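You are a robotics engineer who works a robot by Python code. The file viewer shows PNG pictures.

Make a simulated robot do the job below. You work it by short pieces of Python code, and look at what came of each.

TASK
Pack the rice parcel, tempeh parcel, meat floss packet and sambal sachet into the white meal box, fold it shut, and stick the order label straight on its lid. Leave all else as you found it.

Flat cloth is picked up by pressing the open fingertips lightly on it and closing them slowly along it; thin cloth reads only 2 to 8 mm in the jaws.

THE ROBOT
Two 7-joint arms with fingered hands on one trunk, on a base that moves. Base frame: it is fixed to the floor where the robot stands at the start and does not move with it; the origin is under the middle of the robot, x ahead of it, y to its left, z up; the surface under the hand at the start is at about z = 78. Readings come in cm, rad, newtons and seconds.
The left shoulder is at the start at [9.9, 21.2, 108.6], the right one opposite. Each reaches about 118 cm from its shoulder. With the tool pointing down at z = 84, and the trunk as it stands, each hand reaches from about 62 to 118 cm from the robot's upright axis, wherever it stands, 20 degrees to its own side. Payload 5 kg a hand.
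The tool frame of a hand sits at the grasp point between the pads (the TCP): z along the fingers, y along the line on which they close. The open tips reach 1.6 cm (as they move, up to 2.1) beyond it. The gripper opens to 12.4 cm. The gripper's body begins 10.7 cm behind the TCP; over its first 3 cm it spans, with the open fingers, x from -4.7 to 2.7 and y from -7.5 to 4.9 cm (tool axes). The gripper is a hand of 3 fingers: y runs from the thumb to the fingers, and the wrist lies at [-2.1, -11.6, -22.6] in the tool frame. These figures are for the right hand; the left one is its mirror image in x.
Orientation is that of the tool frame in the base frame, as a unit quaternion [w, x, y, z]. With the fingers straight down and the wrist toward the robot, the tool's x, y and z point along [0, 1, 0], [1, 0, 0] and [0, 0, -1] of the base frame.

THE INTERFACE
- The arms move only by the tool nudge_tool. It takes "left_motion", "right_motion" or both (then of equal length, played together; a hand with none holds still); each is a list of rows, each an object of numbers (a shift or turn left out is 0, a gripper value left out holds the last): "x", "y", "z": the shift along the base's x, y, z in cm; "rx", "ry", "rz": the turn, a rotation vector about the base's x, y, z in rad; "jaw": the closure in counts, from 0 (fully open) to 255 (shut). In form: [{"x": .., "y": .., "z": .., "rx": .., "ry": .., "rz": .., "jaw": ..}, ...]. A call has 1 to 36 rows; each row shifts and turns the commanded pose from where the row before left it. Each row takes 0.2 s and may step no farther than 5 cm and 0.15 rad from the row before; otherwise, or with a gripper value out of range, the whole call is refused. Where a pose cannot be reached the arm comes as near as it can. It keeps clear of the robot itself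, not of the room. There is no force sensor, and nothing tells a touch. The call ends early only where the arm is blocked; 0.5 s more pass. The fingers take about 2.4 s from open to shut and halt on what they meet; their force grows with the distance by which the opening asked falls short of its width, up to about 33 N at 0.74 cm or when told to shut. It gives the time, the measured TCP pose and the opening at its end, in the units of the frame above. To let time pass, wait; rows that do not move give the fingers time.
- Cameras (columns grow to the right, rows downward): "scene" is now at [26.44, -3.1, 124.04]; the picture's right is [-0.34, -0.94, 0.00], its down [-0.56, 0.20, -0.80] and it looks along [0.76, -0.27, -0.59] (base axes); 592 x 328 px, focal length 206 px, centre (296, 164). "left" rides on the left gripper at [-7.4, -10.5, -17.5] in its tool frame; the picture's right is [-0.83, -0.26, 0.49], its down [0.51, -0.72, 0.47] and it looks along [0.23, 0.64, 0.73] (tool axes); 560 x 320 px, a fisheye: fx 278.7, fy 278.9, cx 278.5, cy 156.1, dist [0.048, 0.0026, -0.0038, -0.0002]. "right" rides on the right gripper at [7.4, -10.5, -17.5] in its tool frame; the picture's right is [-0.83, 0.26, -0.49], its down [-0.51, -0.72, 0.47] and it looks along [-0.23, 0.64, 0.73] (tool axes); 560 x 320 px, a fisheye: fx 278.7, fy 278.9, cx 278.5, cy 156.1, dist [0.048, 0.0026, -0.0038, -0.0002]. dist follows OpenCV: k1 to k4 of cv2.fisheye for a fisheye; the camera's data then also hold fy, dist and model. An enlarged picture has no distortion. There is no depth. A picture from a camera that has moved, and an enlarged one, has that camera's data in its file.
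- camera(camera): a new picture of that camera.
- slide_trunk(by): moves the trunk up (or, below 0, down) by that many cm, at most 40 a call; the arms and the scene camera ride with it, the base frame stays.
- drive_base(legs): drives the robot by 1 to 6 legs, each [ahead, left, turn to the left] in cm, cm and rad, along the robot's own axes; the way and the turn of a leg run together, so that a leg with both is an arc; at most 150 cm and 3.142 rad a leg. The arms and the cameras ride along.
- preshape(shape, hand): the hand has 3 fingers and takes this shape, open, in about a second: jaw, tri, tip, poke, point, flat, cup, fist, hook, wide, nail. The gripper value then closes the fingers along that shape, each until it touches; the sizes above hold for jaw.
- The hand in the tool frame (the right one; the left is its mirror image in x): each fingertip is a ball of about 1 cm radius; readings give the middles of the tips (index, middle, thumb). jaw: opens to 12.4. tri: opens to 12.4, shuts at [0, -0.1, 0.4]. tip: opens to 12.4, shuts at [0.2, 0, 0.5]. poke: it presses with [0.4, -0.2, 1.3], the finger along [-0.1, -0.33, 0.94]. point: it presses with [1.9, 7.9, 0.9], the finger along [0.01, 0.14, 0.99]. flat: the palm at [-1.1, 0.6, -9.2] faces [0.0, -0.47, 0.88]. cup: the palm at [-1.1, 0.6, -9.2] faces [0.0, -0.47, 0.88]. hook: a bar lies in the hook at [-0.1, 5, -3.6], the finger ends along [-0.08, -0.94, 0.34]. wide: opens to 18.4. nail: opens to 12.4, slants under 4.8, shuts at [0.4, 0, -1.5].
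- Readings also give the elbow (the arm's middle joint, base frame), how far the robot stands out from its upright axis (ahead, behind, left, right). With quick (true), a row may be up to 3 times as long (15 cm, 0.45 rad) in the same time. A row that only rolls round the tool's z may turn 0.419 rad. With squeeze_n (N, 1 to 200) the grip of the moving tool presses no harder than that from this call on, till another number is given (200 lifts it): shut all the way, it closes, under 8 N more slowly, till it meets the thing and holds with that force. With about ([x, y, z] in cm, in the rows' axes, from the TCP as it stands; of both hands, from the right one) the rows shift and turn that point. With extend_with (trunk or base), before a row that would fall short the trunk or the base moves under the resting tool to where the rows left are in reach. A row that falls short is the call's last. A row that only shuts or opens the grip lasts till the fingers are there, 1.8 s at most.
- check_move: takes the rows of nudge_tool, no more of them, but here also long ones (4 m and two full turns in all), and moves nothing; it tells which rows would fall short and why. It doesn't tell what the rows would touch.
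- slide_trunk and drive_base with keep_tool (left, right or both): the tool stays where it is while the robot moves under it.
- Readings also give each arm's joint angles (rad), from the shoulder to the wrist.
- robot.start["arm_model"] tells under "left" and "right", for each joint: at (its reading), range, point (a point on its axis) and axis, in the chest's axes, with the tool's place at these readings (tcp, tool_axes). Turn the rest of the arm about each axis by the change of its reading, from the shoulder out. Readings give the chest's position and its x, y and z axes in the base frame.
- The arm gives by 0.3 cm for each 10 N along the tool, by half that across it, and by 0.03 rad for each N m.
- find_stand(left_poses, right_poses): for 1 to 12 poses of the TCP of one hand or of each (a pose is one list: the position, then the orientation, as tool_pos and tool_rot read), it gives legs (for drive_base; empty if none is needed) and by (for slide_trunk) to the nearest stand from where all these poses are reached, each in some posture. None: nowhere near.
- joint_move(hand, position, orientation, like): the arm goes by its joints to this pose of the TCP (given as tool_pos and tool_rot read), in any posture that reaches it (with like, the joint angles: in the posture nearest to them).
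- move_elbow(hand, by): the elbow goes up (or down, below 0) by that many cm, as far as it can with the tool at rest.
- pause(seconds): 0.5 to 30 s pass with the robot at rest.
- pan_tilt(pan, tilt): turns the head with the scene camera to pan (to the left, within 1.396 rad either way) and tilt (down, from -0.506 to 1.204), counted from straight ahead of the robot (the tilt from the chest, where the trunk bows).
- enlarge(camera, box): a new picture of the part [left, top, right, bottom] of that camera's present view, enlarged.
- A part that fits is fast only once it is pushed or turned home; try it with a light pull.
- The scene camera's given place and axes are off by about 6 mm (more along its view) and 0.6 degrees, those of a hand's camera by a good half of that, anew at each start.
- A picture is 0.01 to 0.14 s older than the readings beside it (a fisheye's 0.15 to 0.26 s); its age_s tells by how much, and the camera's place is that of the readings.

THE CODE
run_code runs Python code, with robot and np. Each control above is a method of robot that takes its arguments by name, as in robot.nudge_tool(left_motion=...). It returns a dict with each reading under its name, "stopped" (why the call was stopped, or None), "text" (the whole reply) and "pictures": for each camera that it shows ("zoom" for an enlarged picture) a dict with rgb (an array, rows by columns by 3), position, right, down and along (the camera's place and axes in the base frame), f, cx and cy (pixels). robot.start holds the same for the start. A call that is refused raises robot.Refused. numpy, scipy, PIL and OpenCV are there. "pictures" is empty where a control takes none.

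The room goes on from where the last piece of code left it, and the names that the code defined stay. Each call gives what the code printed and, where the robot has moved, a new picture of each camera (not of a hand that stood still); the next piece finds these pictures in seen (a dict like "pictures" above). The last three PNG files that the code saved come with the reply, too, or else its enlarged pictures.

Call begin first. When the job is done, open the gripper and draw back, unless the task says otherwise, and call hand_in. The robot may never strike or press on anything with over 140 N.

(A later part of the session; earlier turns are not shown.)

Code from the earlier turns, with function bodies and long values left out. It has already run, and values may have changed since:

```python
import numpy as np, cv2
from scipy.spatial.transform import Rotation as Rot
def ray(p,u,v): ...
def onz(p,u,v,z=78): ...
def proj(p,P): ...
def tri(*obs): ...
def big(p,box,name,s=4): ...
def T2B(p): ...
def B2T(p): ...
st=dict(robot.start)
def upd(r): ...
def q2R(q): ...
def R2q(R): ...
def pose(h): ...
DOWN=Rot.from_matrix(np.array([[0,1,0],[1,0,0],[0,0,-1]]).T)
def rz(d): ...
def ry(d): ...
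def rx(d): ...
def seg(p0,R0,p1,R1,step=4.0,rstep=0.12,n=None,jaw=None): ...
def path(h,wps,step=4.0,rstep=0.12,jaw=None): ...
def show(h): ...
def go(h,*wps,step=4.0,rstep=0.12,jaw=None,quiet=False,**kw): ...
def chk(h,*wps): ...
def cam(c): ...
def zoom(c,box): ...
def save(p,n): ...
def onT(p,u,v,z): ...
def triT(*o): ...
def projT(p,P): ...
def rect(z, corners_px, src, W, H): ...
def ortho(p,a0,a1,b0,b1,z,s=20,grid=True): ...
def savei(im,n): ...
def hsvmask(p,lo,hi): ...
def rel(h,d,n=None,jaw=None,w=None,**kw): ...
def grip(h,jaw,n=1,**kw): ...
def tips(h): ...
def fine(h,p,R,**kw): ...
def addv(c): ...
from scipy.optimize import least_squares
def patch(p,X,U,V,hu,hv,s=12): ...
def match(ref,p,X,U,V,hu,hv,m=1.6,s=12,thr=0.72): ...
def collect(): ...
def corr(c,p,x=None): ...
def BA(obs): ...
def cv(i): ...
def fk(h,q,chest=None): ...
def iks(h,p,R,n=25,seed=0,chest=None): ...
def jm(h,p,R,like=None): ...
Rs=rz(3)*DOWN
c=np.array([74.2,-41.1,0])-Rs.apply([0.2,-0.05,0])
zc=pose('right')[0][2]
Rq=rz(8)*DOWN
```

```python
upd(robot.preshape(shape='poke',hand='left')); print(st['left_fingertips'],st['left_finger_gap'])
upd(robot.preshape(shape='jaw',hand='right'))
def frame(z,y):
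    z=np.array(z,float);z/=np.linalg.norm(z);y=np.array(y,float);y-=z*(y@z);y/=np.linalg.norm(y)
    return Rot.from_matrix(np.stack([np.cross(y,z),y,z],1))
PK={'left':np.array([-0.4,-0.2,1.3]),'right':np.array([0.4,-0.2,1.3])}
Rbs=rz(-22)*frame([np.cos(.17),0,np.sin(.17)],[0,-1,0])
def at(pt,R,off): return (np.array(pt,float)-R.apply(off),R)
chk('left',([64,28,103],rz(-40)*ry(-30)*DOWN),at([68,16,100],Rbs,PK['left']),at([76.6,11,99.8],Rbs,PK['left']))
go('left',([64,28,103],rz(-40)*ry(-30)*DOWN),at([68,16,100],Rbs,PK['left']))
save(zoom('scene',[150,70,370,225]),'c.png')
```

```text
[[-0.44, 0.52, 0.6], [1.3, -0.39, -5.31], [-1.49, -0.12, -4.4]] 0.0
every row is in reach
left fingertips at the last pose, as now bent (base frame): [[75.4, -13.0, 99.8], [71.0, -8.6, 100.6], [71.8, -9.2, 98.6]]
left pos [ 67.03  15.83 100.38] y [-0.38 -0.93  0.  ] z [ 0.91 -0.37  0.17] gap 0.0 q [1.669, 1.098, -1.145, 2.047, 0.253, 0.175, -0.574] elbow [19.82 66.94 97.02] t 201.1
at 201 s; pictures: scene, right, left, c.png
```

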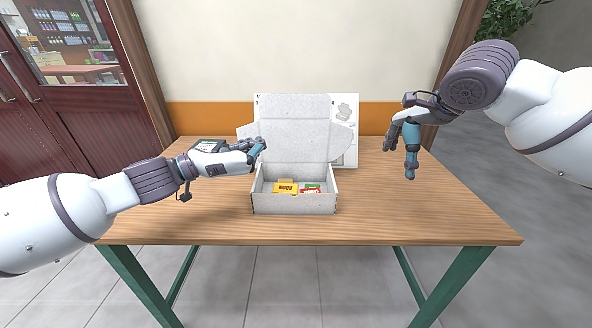

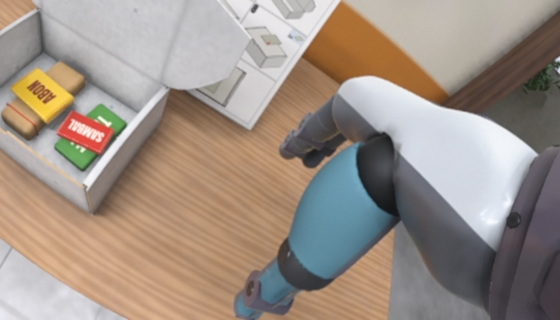

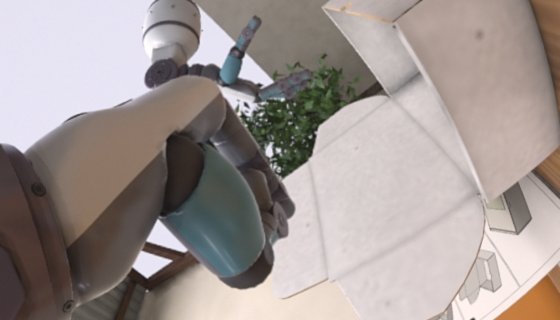

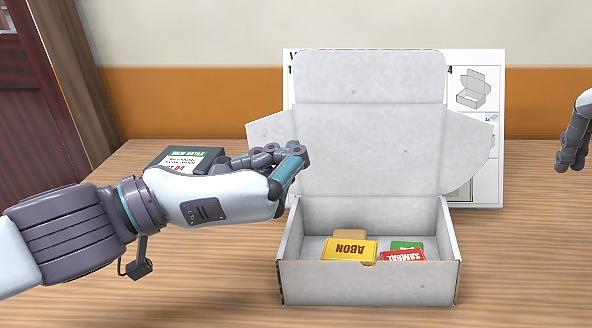

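```python
FB=np.array([-0.35,7.15,0.42])
chk('right',([64,-15,114],DOWN),at([80,3.5,113],DOWN,FB),at([79,3.5,107.9],DOWN,FB),at([71.6,3.5,103.5],DOWN,FB))
fine('left',*at([76.6,11.5,99.8],Rbs,PK['left']),step=2)
go('right',([64,-15,114],DOWN),at([80,3.5,113],DOWN,FB))
fine('right',*at([79.3,3.5,107.9],DOWN,FB),step=2)
print(tips('right'),tips('left'))
save(zoom('scene',[200,50,390,225]),'c.png')
```

```text
every row is in reach
right fingertips at the last pose, as now bent (base frame): [[69.4, -17.2, 103.3], [69.2, -19.6, 103.3], [56.0, -13.7, 103.6]]
left pos [75.16 11.93 99.82] y [-0.38 -0.93  0.  ] z [ 0.91 -0.37  0.17] gap 0.0 q [1.784, 0.923, -1.239, 1.833, 0.201, 0.201, -0.529] elbow [26.99 62.25 96.57] t 205.8
right pos [ 72.87   3.71 113.16] y [ 1.  0. -0.] z [-0. -0. -1.] gap 11.62 q [2.306, 0.419, -1.124, 1.541, 1.065, -1.742, 0.967] elbow [ 42.76 -32.57 114.57] t 208.7
right pos [ 72.19   3.79 108.13] y [ 1.   -0.    0.01] z [ 0.01 -0.   -1.  ] gap 11.62 q [2.251, 0.45, -1.154, 1.621, 1.031, -1.714, 1.026] elbow [ 42.63 -34.3  111.87] t 211.1
[[ 78.88   4.6  107.76]
 [ 79.42   2.12 107.73]
 [ 64.96   3.84 107.86]] [[ 75.54  11.41  99.28]
 [ 70.06  14.22 100.1 ]
 [ 70.93  13.86  98.13]]
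at 211 s; pictures: scene, right, left, c.png
```

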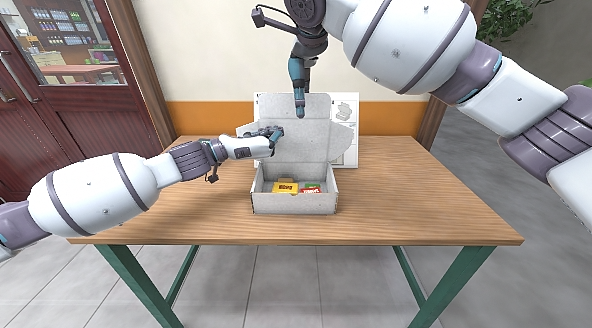

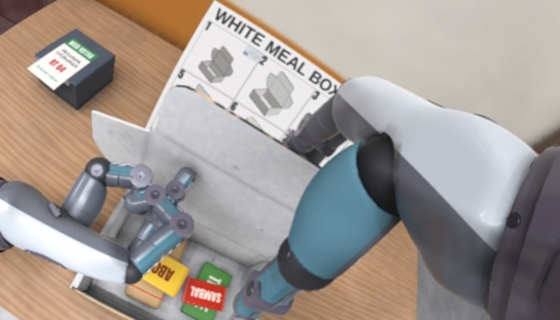

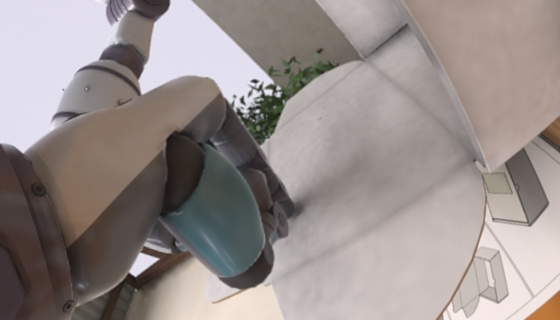

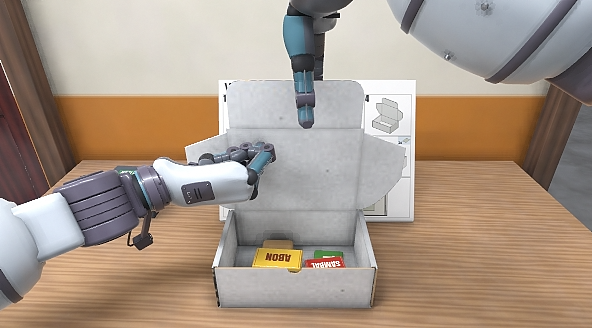

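```python
def flap_pt(psi,r=5.5,off=1.2,C=(77.0,102.4),b=3.5):
    s,c=np.sin(np.radians(psi)),np.cos(np.radians(psi))
    return np.array([C[0]-r*s+off*c,b,C[1]+r*c+off*s])
FB=np.mean(np.array(st['right_fingertips'])[:2],0); print(FB)
go('right',*[at(flap_pt(a),DOWN,FB) for a in range(0,46,5)],step=1)
save(zoom('scene',[200,50,390,225]),'c.png'); save(cam('left'),'a.png')
```

```text
[-0.41  6.96  0.44]
right pos [ 67.3    4.16 107.7 ] y [1. 0. 0.] z [ 0.  0. -1.] gap 11.43 q [2.227, 0.489, -1.134, 1.765, 1.052, -1.763, 1.11] elbow [ 42.22 -35.8  111.12] t 215.8
at 216 s; pictures: scene, right, c.png, a.png
```

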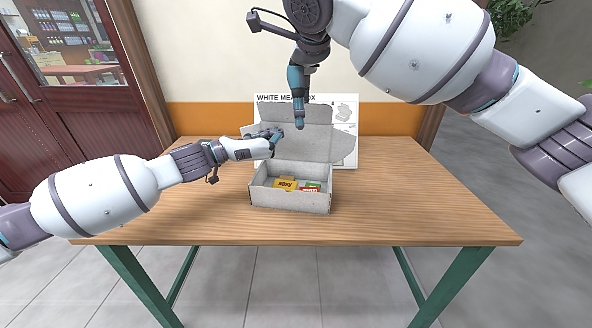

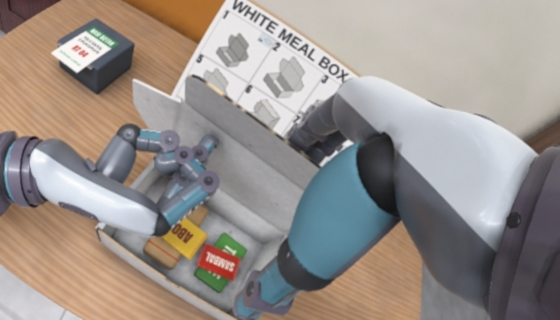

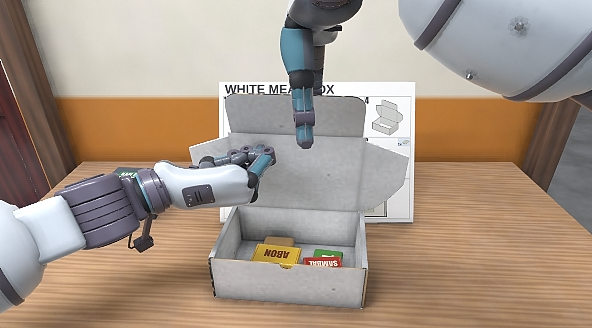

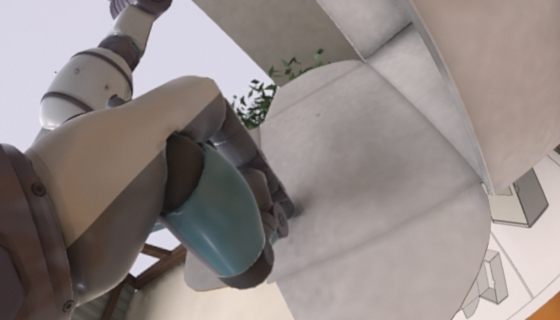

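```python
BX=dict(a=77.05,b=5.45,yaw=0.0,lid=0.0,flap=0.0,wl=0.0,wr=0.0)
ZH=86.4;LL=16.0;HW=11.25
def bframe(B): return np.array([B['a'],B['b'],0]),rz(B['yaw'])
def boxp(B,p):
    o,R=bframe(B); return o+R.apply(np.array(p,float))
def lidp(B,s,y,d=0): # s along lid, y left, d inward (towards inside face)
    l=np.radians(B['lid']); return boxp(B,[-s*np.sin(l)-d*np.cos(l),y,ZH+s*np.cos(l)-d*np.sin(l)])
def flapp(B,r,y,out=0):
    f=np.radians(B['flap']); return lidp(B,LL+r*np.cos(f)+out*np.sin(f),y,r*np.sin(f)-out*np.cos(f))
def wingp(B,side,s,w,out=0):
    f=np.radians(B['wl' if side>0 else 'wr']); return lidp(B,s,side*(HW+w*np.cos(f)+out*np.sin(f)),w*np.sin(f)-out*np.cos(f))
WP=[(0.2,0),(0.4,1.3),(0.9,2.6),(2.0,4.1),(4.0,5.8),(6.9,7.3),(12.6,7.3),(15.3,0)]
FP=[(0,11.1),(5.3,11.1),(6.4,10.8),(7.2,10),(7.5,8.8),(7.5,-8.8),(7.2,-10),(6.4,-10.8),(5.3,-11.1),(0,-11.1)]
def key(B):
    K=dict(FLt=boxp(B,[-16.3,12.4,86.3]),FRt=boxp(B,[-16.3,-12.4,86.3]),FLb=boxp(B,[-16.3,12.3,77.8]),FRb=boxp(B,[-16.3,-12.3,77.8]),BLb=boxp(B,[0.3,12.3,77.8]),BRb=boxp(B,[0.3,-12.3,77.8]),hL=boxp(B,[0,12.1,86.4]),hR=boxp(B,[0,-12.1,86.4]),notch=boxp(B,[-16.2,0,85.3]),
      lidTL=lidp(B,LL,11.1),lidTR=lidp(B,LL,-11.1),fTL=flapp(B,7.5,8.8),fTR=flapp(B,7.5,-8.8),fL=flapp(B,6.85,10.45),fR=flapp(B,6.85,-10.45),spot=flapp(B,1.6,2.35),spot2=lidp(B,8.25,-5.53))
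    for n,s in(('L',1),('R',-1)): K['w%stip'%n]=wingp(B,s,12.6,7.3);K['w%s2'%n]=wingp(B,s,6.9,7.3);K['w%sroot'%n]=wingp(B,s,15.3,0)
    return K
def lines(B):
    Ls=[[boxp(B,[x,y,z]) for x,y in((0.2,12.4),(-16.3,12.4),(-16.3,-12.4),(0.2,-12.4),(0.2,12.4))] for z in(86.3,77.8)]
    Ls+=[[boxp(B,[0,s*11.6,86.3]),boxp(B,[-16.1,s*11.6,86.3])] for s in(1,-1)]
    Ls+=[[lidp(B,s,y) for s,y in((0,HW),(LL,HW),(LL,-HW),(0,-HW))],[flapp(B,r,y) for r,y in FP]]
    Ls+=[[wingp(B,sd,s,w) for s,w in WP] for sd in(1,-1)]
    return Ls
def overlay(p,B=None,sc=2):
    B=B or BX; im=cv2.resize(p['rgb'],None,fx=sc,fy=sc,interpolation=cv2.INTER_CUBIC)
    for l in lines(B):
        l=np.array(l); P=np.concatenate([np.linspace(l[i],l[i+1],8) for i in range(len(l)-1)])
        uv=(projT(p,P)+0.5)*sc-0.5; cv2.polylines(im,[np.int32(np.clip(uv,-5e3,5e3)*16)],False,(255,0,0),1,cv2.LINE_AA,4)
    return im
def fit(obs,free=('a','b','yaw','lid','flap','wl','wr')):
    def f(x):
        B=dict(BX,**dict(zip(free,x))); K=key(B)
        r=[projT(p,K[n])[0]-uv for p,d in obs for n,uv in d.items()]
        return np.concatenate(r+[(x-x0)*0.01])
    x0=np.array([BX[k] for k in free],float); s=least_squares(f,x0); BX.update(dict(zip(free,map(float,s.x))))
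    print({k:round(v,1) for k,v in BX.items()},'res',np.round(s.fun[:-len(free)],1))
def zc(c,box): return corr(c,zoom(c,box))
z1=zc('scene',[225,85,365,225]); z2=zc('right',[80,60,320,300])
save(z1,'a.png');save(z2,'b.png')
```

```text
at 219 s; pictures: a.png, b.png
```

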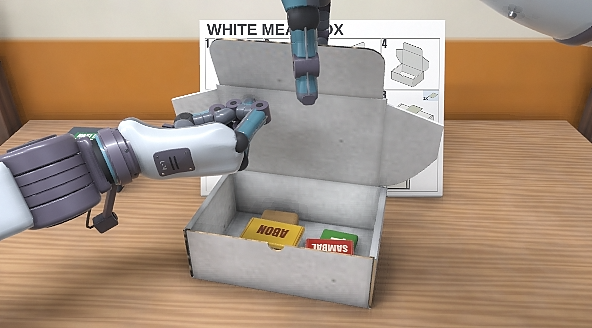

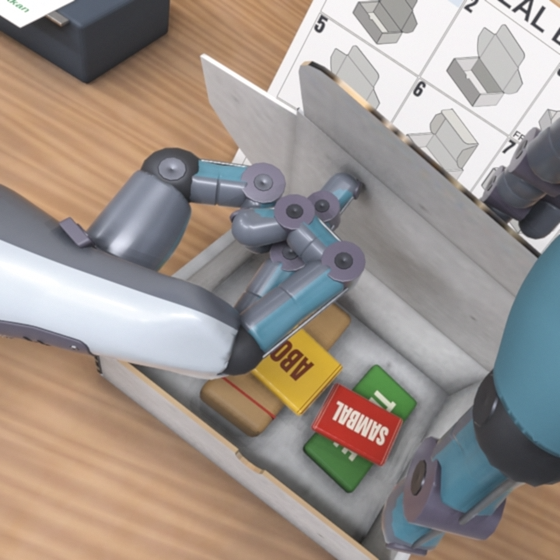

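```python
fit([(z1,dict(FLt=(184,230),FRt=(377,259),FLb=(191,277),FRb=(371,307),hR=(385,187),lidTR=(386,99),lidTL=(216,85),wRtip=(444,126),wLtip=(172,98),notch=(276,249),fR=(381,47),fL=(213,44))),(z2,dict(wLtip=(203,56),wL2=(212,104),wLroot=(297,112),lidTL=(302,110),fL=(305,67),notch=(248,462)))])
savei(overlay(z1),'a.png');savei(overlay(z2),'b.png')
```

```text
{'a': 78.6, 'b': 4.0, 'yaw': -12.8, 'lid': 14.7, 'flap': 10.3, 'wl': -0.2, 'wr': 1.4} res [ 1.   0.   0.   0.1  2.3  1.7 -0.5  2.2  0.5  0.   0.8 -1.1  2.3 -1.7  0.3  0.   0.9  1.1  1.6  0.7  3.4  8.  -2.9 -1.2 -0.2 -0.2 -0.9 -1.5  1.5  2.3 -0.7
  0.1 -1.9 -5.2  1.7  0.1]
at 219 s; pictures: a.png, b.png
```

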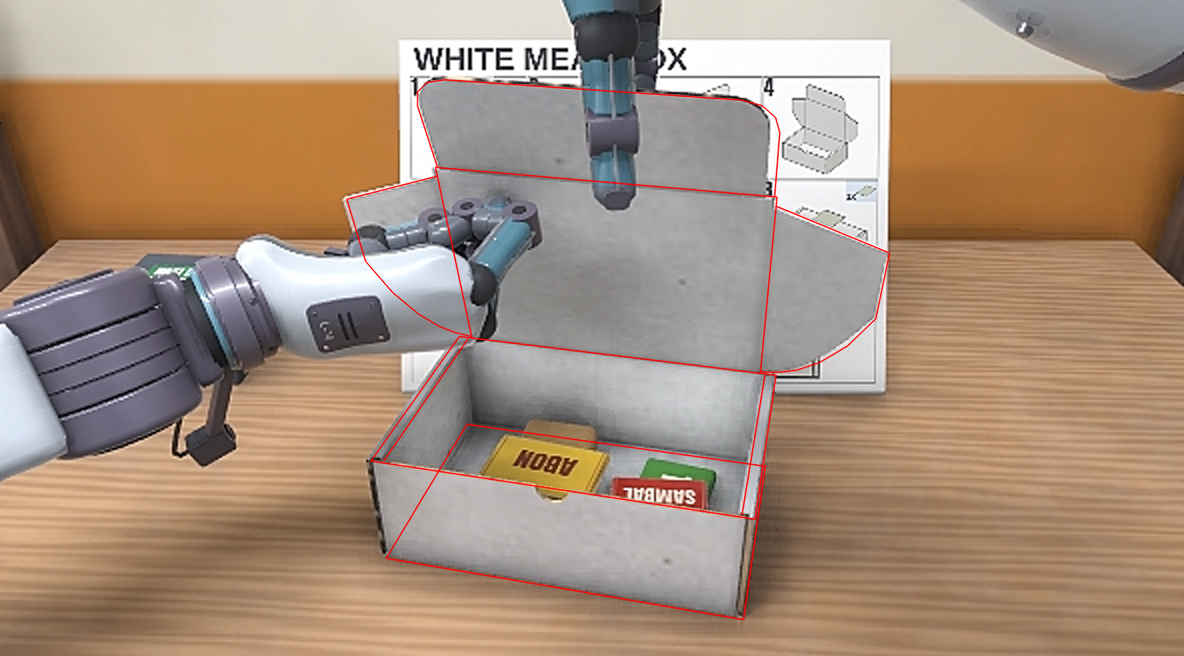

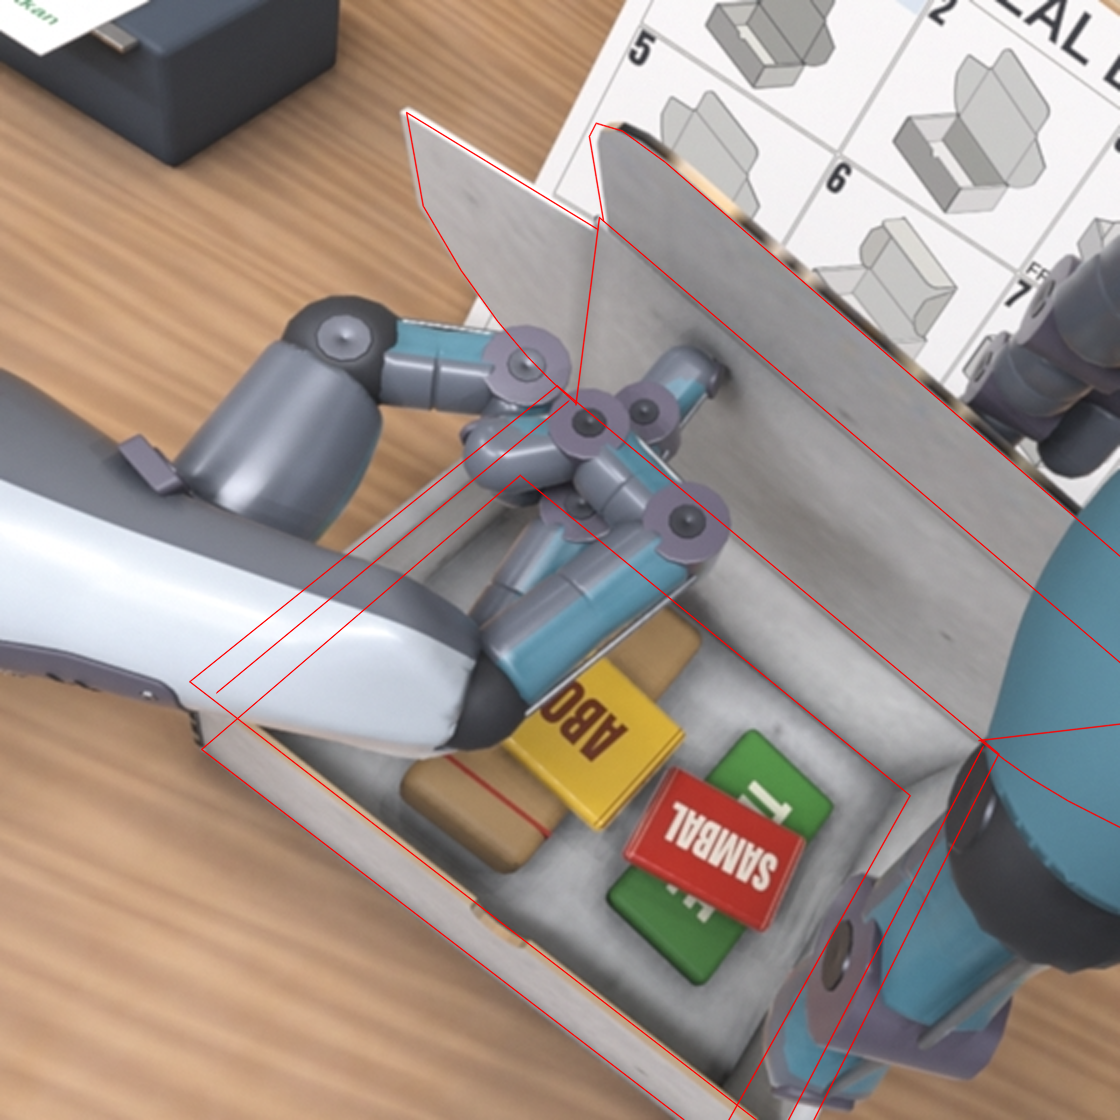

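```python
go('right',at([78,3.5,109.5],DOWN,FB),at([81,3.5,110],DOWN,FB),step=1)
rel('left',[-2.5,1,0],n=3)
z1=zc('scene',[225,85,365,225]); z2=zc('right',[60,80,300,320])
save(z1,'a.png');save(z2,'b.png')
```

```text
right pos [ 73.8    3.71 110.32] y [ 1.    0.   -0.01] z [-0.01 -0.   -1.  ] gap 11.55 q [2.288, 0.426, -1.148, 1.541, 1.058, -1.71, 0.972] elbow [ 43.02 -32.85 112.97] t 222.8
at 224 s; pictures: scene, right, left, a.png, b.png
```

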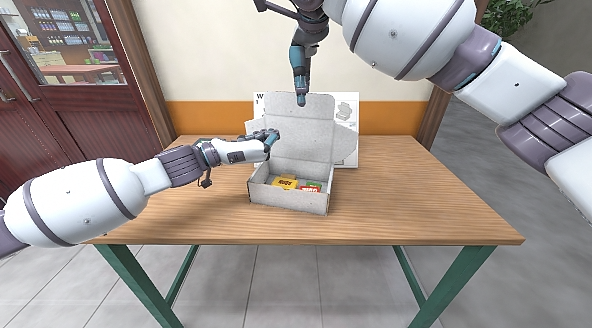

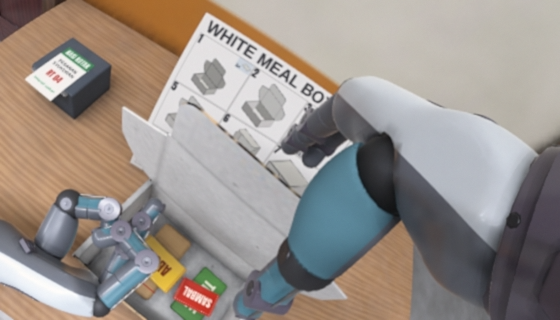

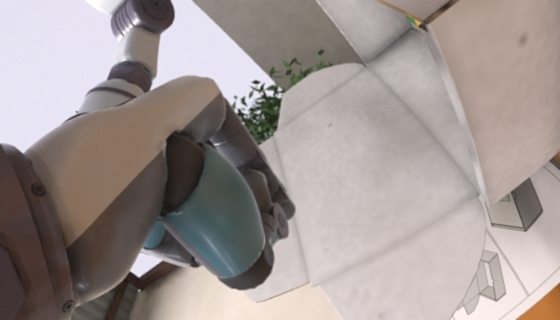

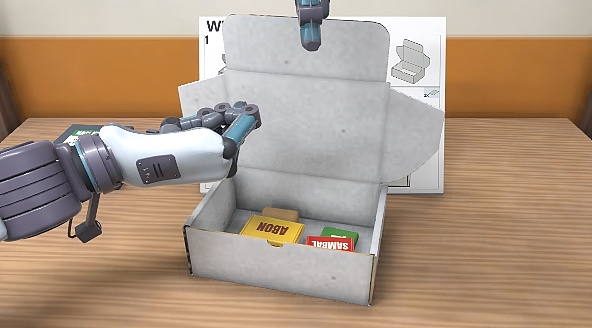

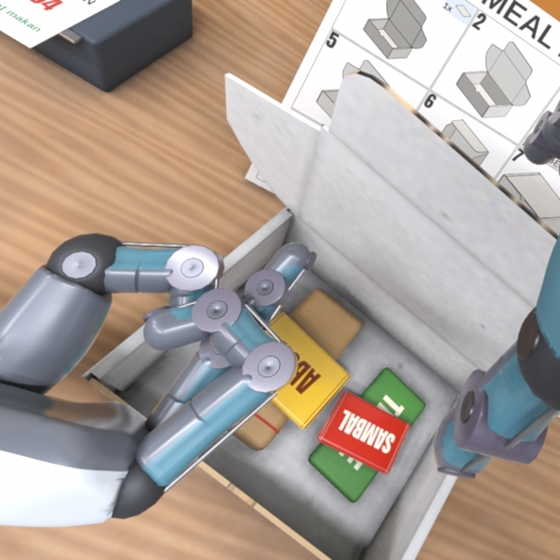

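```python
FP=[(0,11.05),(5.0,10.7),(6.3,10.4),(7.2,9.5),(7.5,8.4),(7.5,-8.4),(7.2,-9.5),(6.3,-10.4),(5.0,-10.7),(0,-11.05)]
fit([(z1,dict(FLt=(183,227),FRt=(376,256),FLb=(190,275),FRb=(370,305),hR=(384,184),lidTR=(389,82),lidTL=(223,69),wRtip=(444,112),wLtip=(178,87),notch=(275,247),fTR=(372,21),fTL=(238,14))),(z2,dict(wLtip=(227,75),wL2=(227,120),wLroot=(322,128),lidTL=(328,126),hL=(291,210),FLt=(85,376)))])
savei(overlay(z2),'b.png')
```

```text
{'a': 78.6, 'b': 4.0, 'yaw': -13.3, 'lid': 3.6, 'flap': 1.9, 'wl': 1.3, 'wr': 2.5} res [ 0.9 -1.1  0.5  0.1  2.3  0.1 -0.   1.8  2.2  0.2  0.9 -0.6  3.2 -1.3  1.7  0.2  1.5 -0.4  1.6 -0.8  4.3  0.7 -1.4 -0.6 -1.3 -0.9 -0.2 -1.   0.4  0.6 -2.
 -1.4 -2.  -1.1 -1.5 -1.7]
at 224 s; pictures: b.png
```

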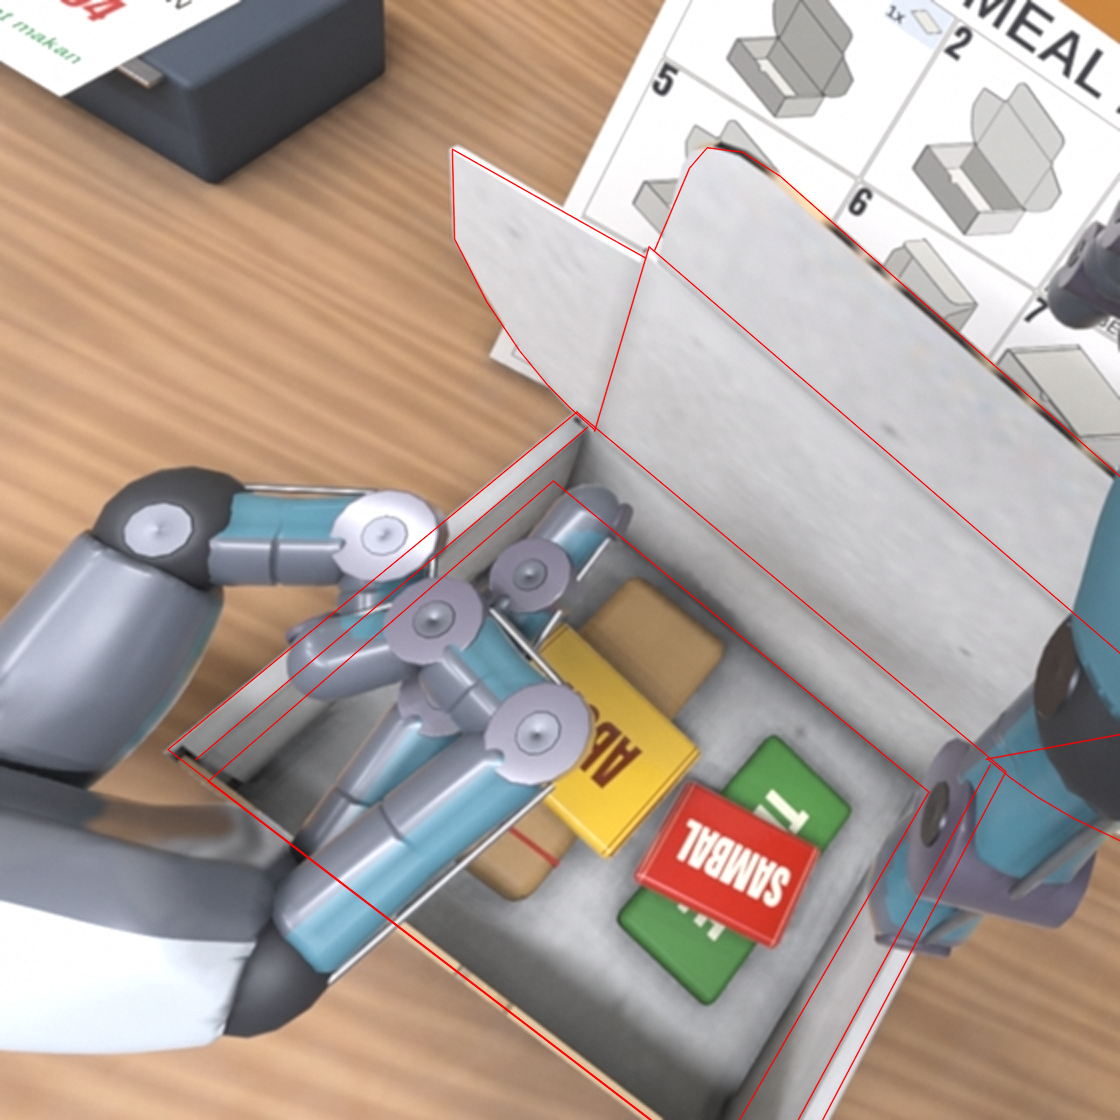

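```python
go('right',([72,3.7,114],DOWN),([68,-16,112],DOWN))
Rk=rz(-20)*DOWN
tipL=np.array(st['left_fingertips'][0])
p0=boxp(BX,[-13.5,9.3,0])
go('left',([66,20,100],rz(-40)*ry(-40)*DOWN),at(p0+[0,0,92],Rk,tipL))
fine('left',*at(p0+[0,0,84.6],Rk,tipL),step=2)
go('left',at(boxp(BX,[-15.0,9.3,84.6]),Rk,tipL),at([61.6,14.8,84.6],Rk,tipL),step=0.6)
rel('left',[1.0,0,0],n=1)
z1=zc('scene',[225,85,365,225]); z2=zc('right',[0,0,300,300])
save(z1,'a.png');save(z2,'b.png')
```

```text
right pos [ 68.13 -15.96 112.34] y [ 1.   -0.01  0.  ] z [ 0.    0.01 -1.  ] gap 11.55 q [2.241, 0.796, -1.03, 1.768, 1.175, -1.717, 0.84] elbow [ 33.72 -48.63 111.5 ] t 228.6
left pos [67.99 16.51 92.34] y [ 0.94 -0.34  0.  ] z [ 0.  0. -1.] gap 0.0 q [1.948, 0.766, -1.093, 1.881, 1.072, -1.4, 0.665] elbow [ 33.72  56.94 100.67] t 233.8
left pos [67.79 16.47 84.97] y [ 0.94 -0.34  0.  ] z [ 0. -0. -1.] gap 0.0 q [1.862, 0.782, -1.138, 1.894, 0.988, -1.311, 0.684] elbow [32.8  57.54 97.23] t 236.0
left pos [61.82 15.27 85.12] y [ 0.94 -0.34  0.01] z [ 0.01 -0.   -1.  ] gap 0.0 q [1.819, 0.82, -1.129, 2.053, 0.949, -1.361, 0.787] elbow [30.83 58.9  97.17] t 238.9
at 240 s; pictures: scene, right, left, a.png, b.png
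```

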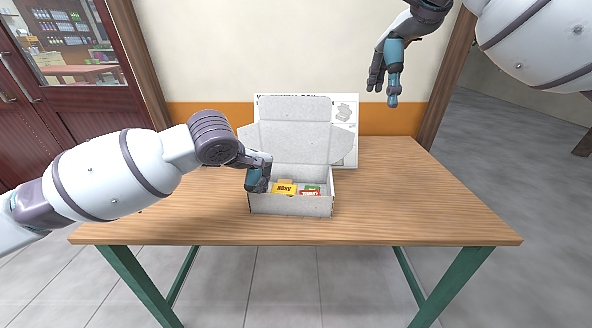

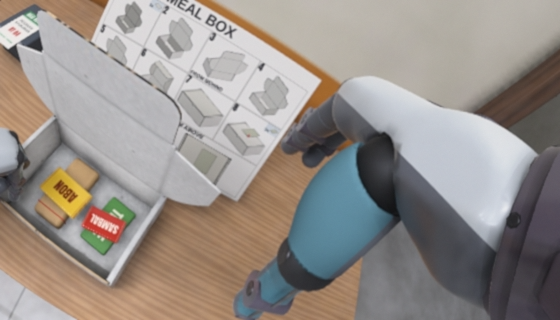

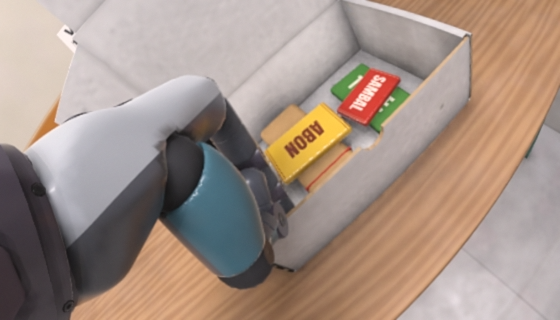

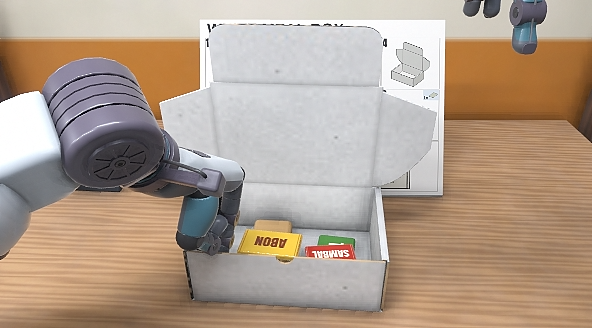

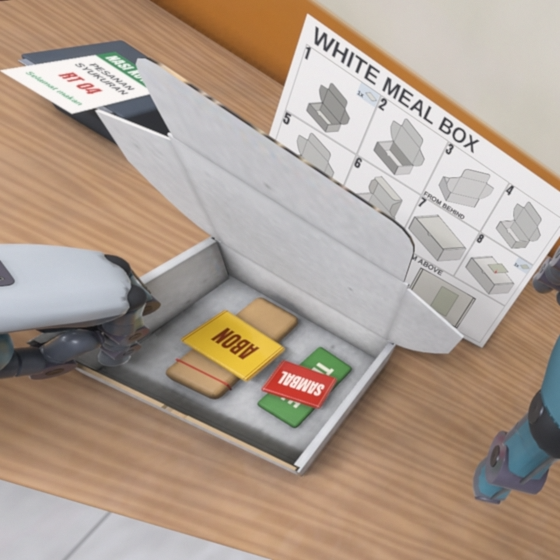

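```python
fit([(z1,dict(FLt=(184,252),FRt=(389,262),FLb=(192,301),FRb=(382,312),hR=(379,187),lidTR=(381,88),lidTL=(210,83),wRtip=(437,113),wLtip=(160,102),notch=(285,262))),(z2,dict(wLtip=(98,109),wLroot=(166,135),lidTL=(170,132),hL=(214,238),hR=(391,343),lidTR=(404,282),wRtip=(464,337),FRt=(299,473),FLt=(76,366)))])
print(tips('left'))
```

```text
{'a': 77.0, 'b': 5.0, 'yaw': -3.5, 'lid': 5.5, 'flap': 1.9, 'wl': -1.4, 'wr': 1.4} res [  5.   -2.9   3.7  -3.5   5.4  -2.1   3.   -3.3   1.2  -1.8   3.6  -1.8   3.5  -1.2   2.2  -1.    2.6   0.9   4.7  -2.5   0.8   3.1   4.7   7.1  -1.1   4.6
   4.2  -1.1   6.1  -3.2   5.3   3.    0.5   0.5   9.   -7.2 -37.1 -24.2]
[[62.81 14.66 84.58]
 [63.01 16.63 90.58]
 [62.25 14.7  90.04]]
at 240 s; pictures: none, as the robot has not moved
```

```python
def fit(obs,free=('a','b','yaw','lid','flap','wl','wr')):
    def f(x):
        B=dict(BX,**dict(zip(free,x))); K=key(B)
        r=[projT(p,K[n])[0]-uv for p,d in obs for n,uv in d.items()]
        return np.concatenate(r+[(x-x0)*0.01])
    x0=np.array([BX[k] for k in free],float); s=least_squares(f,x0); s=least_squares(f,s.x,loss='soft_l1',f_scale=2); BX.update(dict(zip(free,map(float,s.x))))
    print({k:round(v,1) for k,v in BX.items()},'res',np.round(s.fun[:-len(free)]).astype(int))
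fit([(z1,dict(FLt=(184,252),FRt=(389,262),FLb=(192,301),FRb=(382,312),hR=(379,187),lidTR=(381,88),lidTL=(210,83),wRtip=(437,113),wLtip=(160,102),notch=(285,262))),(z2,dict(wLtip=(98,109),wLroot=(166,135),lidTL=(170,132),hL=(214,238),hR=(391,343),lidTR=(404,282),wRtip=(464,337),FRt=(299,473)))],free=('a','b','yaw','lid','wl','wr'))
rel('left',[1,0,8],n=4)
Rbs=rz(-25)*frame([np.cos(.22),0,np.sin(.22)],[0,-1,0])
bs=lidp(BX,13.2,0,1.25); print(bs)
go('left',([62,20,99],rz(-40)*ry(-40)*DOWN),at(bs+[-7,4,0],Rbs,tipL))
fine('left',*at(bs,Rbs,tipL),step=1.5)
def Rpush(psi): return rz(BX['yaw']-8+np.clip((psi-45)/40,0,1)*28)*DOWN
BF=dict(BX)
def push(psi,r=5.6,out=1.2,y=0): return at(flapp(dict(BF,flap=psi),r,y,out),Rpush(psi),FB)
go('right',([64,-8,114],None),push(0,r=10,out=3))
fine('right',*push(0,out=1.8),step=2)
print(tips('right'),tips('left'))
```

```text
{'a': 76.5, 'b': 5.4, 'yaw': -4.2, 'lid': 3.2, 'flap': 1.9, 'wl': -2.0, 'wr': 0.2} res [ 0 -1  0  0  1  0 -1  1 -1  1  1 -2  1 -2  0 -1  1  0  0  0  0 -1  3  3 -3  1 -2 -1  1  0  2  1 -2  0 -1 -2]
[74.49  5.54 99.51]
left pos [66.91  9.71 99.89] y [-0.42 -0.91 -0.01] z [ 0.89 -0.41  0.21] gap 0.0 q [1.578, 0.962, -1.059, 2.03, -0.033, 0.143, -0.398] elbow [23.12 63.38 92.77] t 248.4
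left pos [ 73.85   5.72 100.  ] y [-0.42 -0.91 -0.01] z [ 0.88 -0.41  0.22] gap 0.0 q [1.684, 0.815, -1.134, 1.843, -0.063, 0.173, -0.377] elbow [29.01 58.79 92.6 ] t 251.0
right pos [ 71.55   7.29 112.58] y [ 0.98 -0.21  0.  ] z [ 0. -0. -1.] gap 11.55 q [2.367, 0.351, -1.229, 1.538, 1.058, -1.827, 1.237] elbow [ 43.56 -29.76 117.37] t 253.5
right pos [ 70.42   7.11 108.47] y [ 0.98 -0.21 -0.  ] z [-0.    0.01 -1.  ] gap 11.55 q [2.314, 0.384, -1.244, 1.616, 1.037, -1.808, 1.29] elbow [ 43.58 -30.99 115.02] t 255.4
[[ 77.6    6.4  108.11]
 [ 77.13   4.01 108.03]
 [ 63.34   8.65 108.27]] [[ 74.28   5.3   99.6 ]
 [ 68.78   8.36 100.16]
 [ 69.7    8.01  98.26]]
at 256 s; pictures: scene, right, left
```

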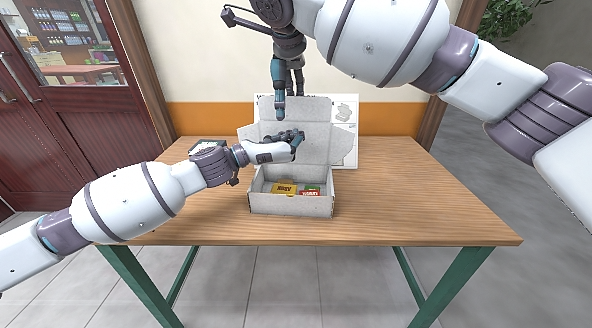

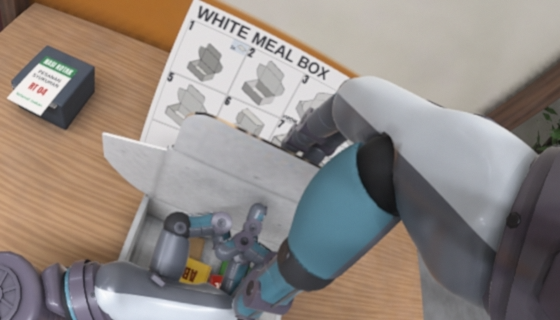

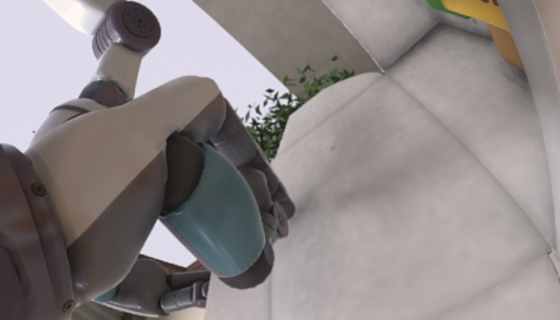

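```python
go('right',*[push(a) for a in range(0,46,5)],step=1)
print(tips('right'),tips('left'))
z1=zc('scene',[225,85,365,225]); z2=zc('right',[80,60,340,320])
savei(overlay(z1,dict(BX,flap=45)),'a.png');savei(overlay(z2,dict(BX,flap=45)),'b.png')
```

```text
right pos [ 65.54   7.72 107.62] y [ 0.98 -0.22  0.01] z [ 0.01 -0.01 -1.  ] gap 11.58 q [2.391, 0.428, -1.356, 1.758, 1.131, -1.792, 1.438] elbow [ 42.1  -32.89 118.43] t 260.1
[[ 72.61   6.96 107.31]
 [ 72.42   4.63 107.18]
 [ 58.48   9.31 107.34]] [[74.13  5.42 99.34]
 [68.64  8.5  99.91]
 [69.55  8.14 98.01]]
at 261 s; pictures: scene, right, a.png, b.png
```

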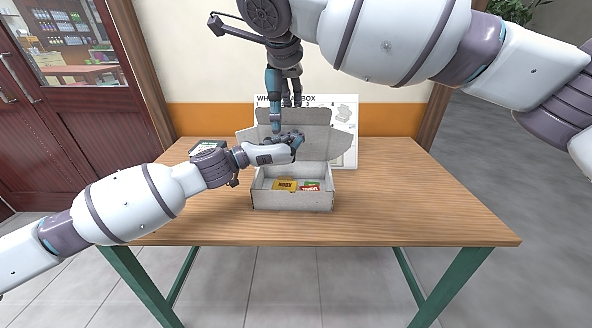

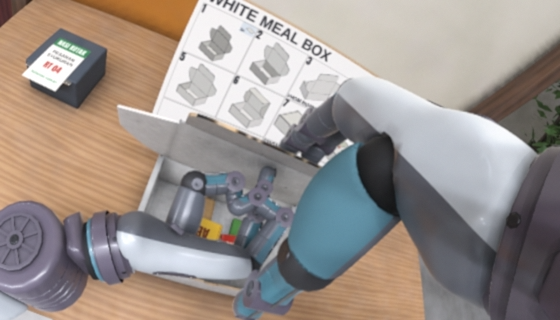

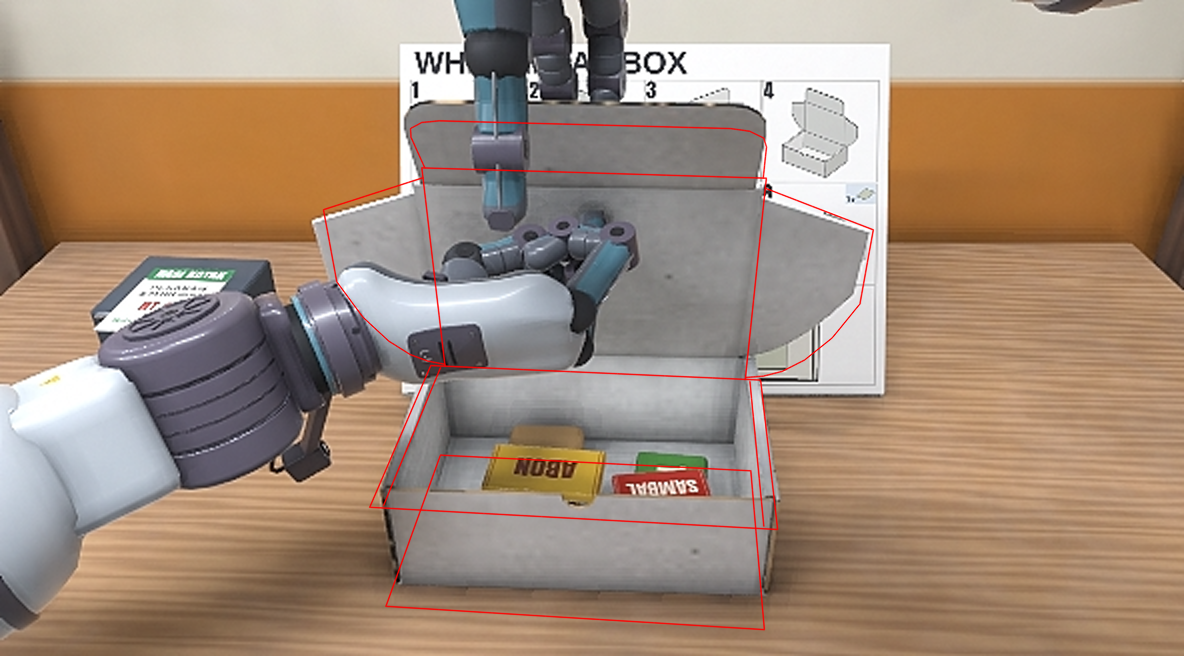

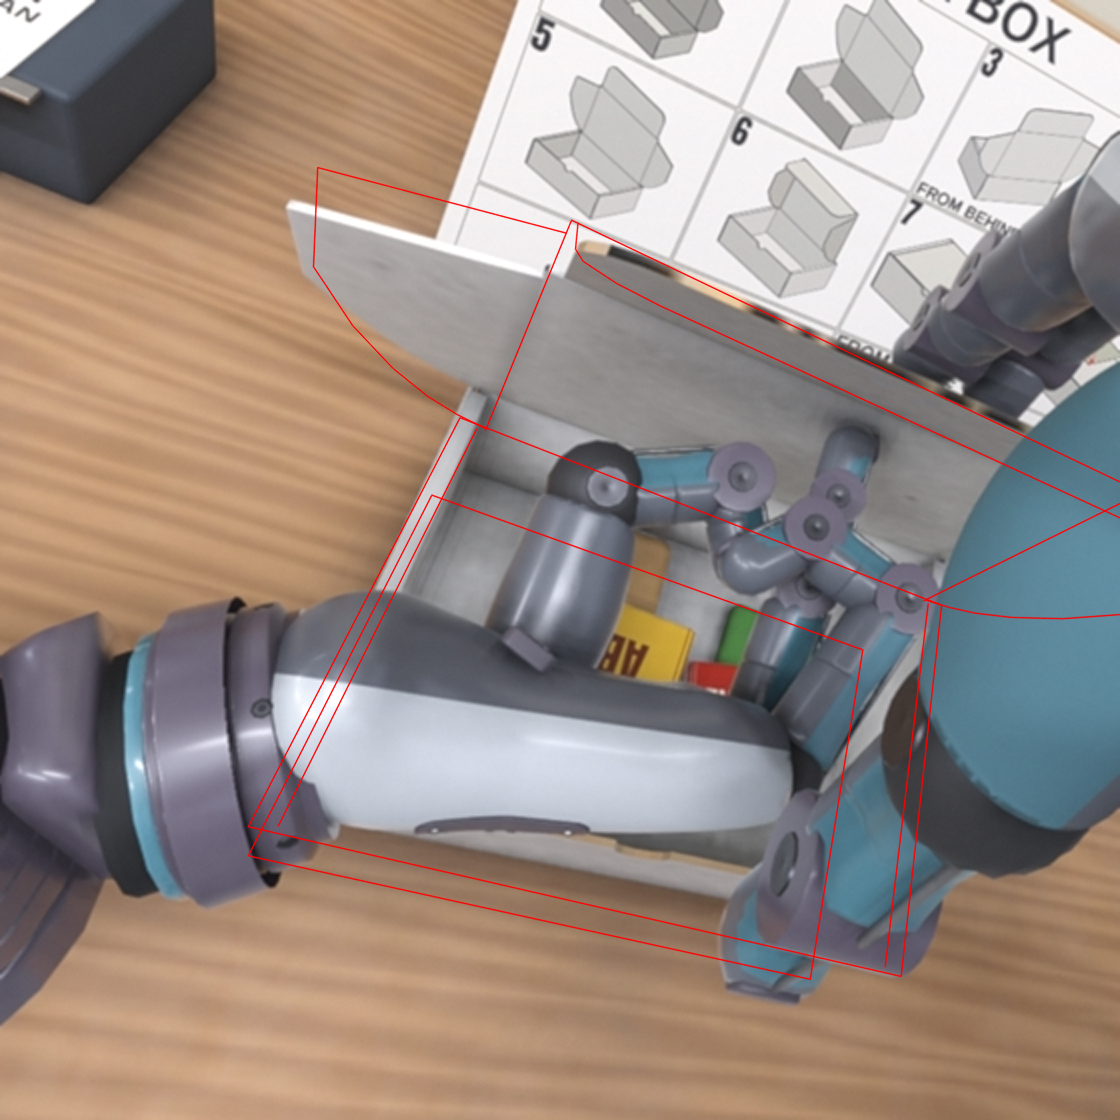

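```python
def H(d): return {k:(v[0]/2,v[1]/2) for k,v in d.items()}
fit([(z1,H(dict(FLt=(382,489),FRt=(779,497),FLb=(397,588),FRb=(768,595),hR=(757,354),lidTR=(760,188),lidTL=(416,184),wRtip=(870,234),wLtip=(314,221),notch=(579,503),fTL=(430,101),fTR=(738,103)))),(z2,H(dict(wLtip=(288,204),wLroot=(545,274),hL=(478,390),fTL=(612,250),notch=(645,859))))])
```

```text
{'a': 78.7, 'b': 5.5, 'yaw': -1.7, 'lid': 15.1, 'flap': 13.0, 'wl': -0.2, 'wr': 2.0} res [ 1  0  0  1  1  0 -1  1 -4  3  1  0  0  0 -1  0  1  1  1  1  2 -2  0 -1  0  0 -2 -1 -2 -1 28  2 -5 -6]
at 261 s; pictures: none, as the robot has not moved
```

```python
p,R=pose('right')
go('right',(p+[4,0,2],None),(p+[9,-1,5],rz(-4)*DOWN),step=1.5)
go('left',([64,16,100],None),([58,32,100],rz(-35)*ry(-50)*DOWN),step=3)
z1=zc('scene',[225,85,365,225]); z2=zc('right',[60,80,300,320]); z3=zc('left',[280,0,560,280])
save(z1,'a.png');save(z2,'b.png');save(z3,'c.png')
```

```text
right pos [ 74.52   6.69 112.78] y [ 1.   -0.07 -0.01] z [-0.01 -0.   -1.  ] gap 11.63 q [2.423, 0.384, -1.328, 1.463, 1.164, -1.644, 1.084] elbow [ 42.47 -30.69 120.11] t 264.5
left pos [ 57.78  31.93 100.06] y [ 0.53 -0.37  0.77] z [ 0.63 -0.44 -0.64] gap 0.0 q [0.808, 1.407, -0.187, 2.239, 0.984, -0.168, 0.459] elbow [  2.75  73.23 101.52] t 269.2
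at 270 s; pictures: scene, right, left, a.png, b.png, c.png
```

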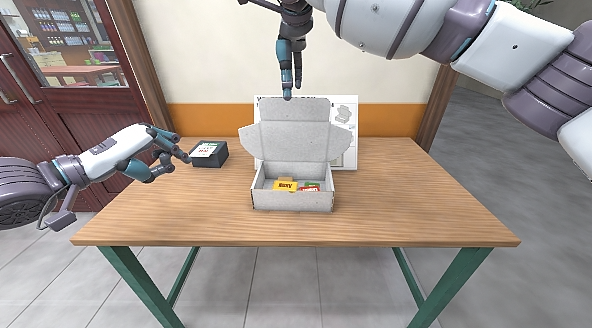

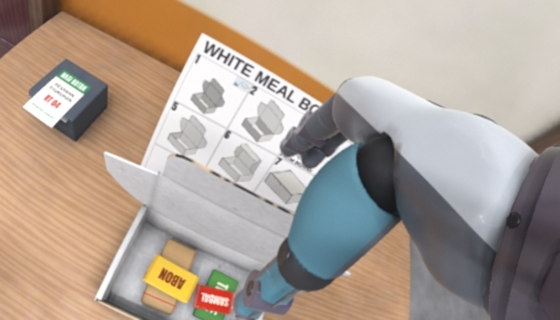

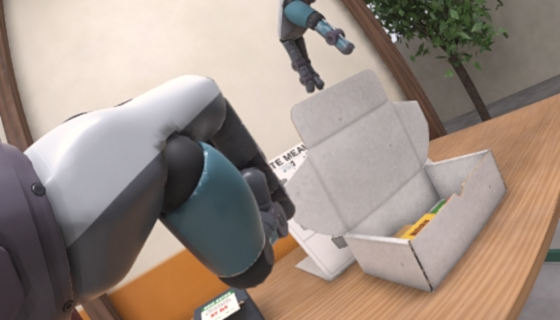

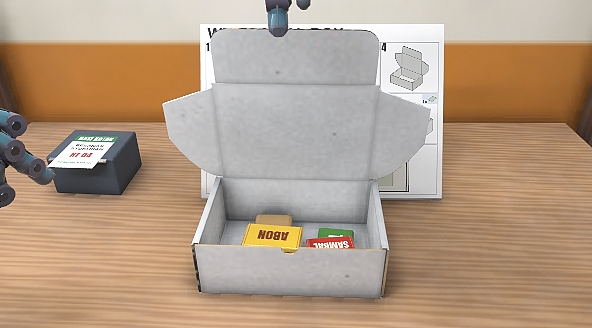

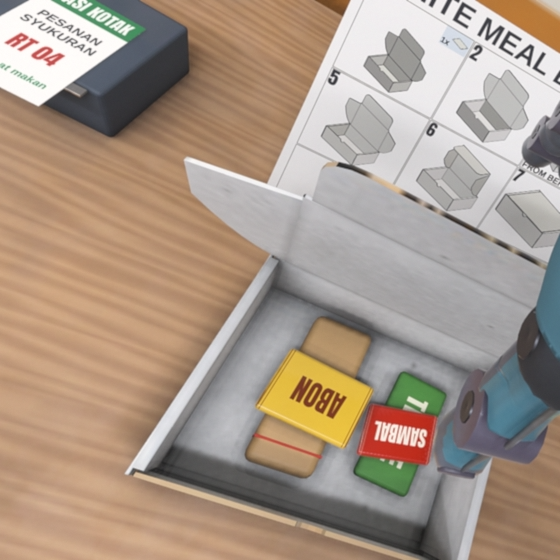

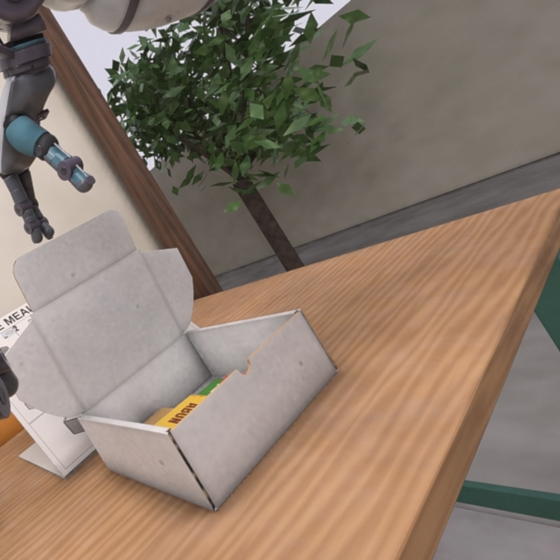

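```python
fit([(z1,dict(FLt=(191,244),FRt=(389,249),FLb=(199,292),FRb=(383,298),hR=(375,180),hL=(218,178),lidTR=(380,86),lidTL=(212,84),wRtip=(435,109),wLtip=(163,103),notch=(289,252))),(z2,dict(wLtip=(186,159),wLroot=(300,197),lidTL=(310,197),hL=(275,257),FLt=(126,473),fTL=(345,165))),(z3,dict(FLt=(169,432),FRt=(300,310),FLb=(215,511),FRb=(338,371),hL=(81,415),hR=(186,331),lidTR=(139,251),lidTL=(31,312),wRtip=(178,248),fTR=(109,210),fTL=(22,258)))])
savei(overlay(z3),'c.png')
```

```text
{'a': 79.1, 'b': 5.4, 'yaw': -1.9, 'lid': 5.3, 'flap': 2.3, 'wl': -0.7, 'wr': 2.0} res [ 2  0  0  0  2  1 -1  0  0  0  0 -1 -1 -1  1 -2 -4  0  0  0  2  0 -2 -1  1  2 -5 -1 -1 -3  2 -3 19  5  0  3  1  1  3  3  1  2  0  2  1  2  0 -2  1  2  1  1  0
  2 -2  1]
at 270 s; pictures: c.png
```

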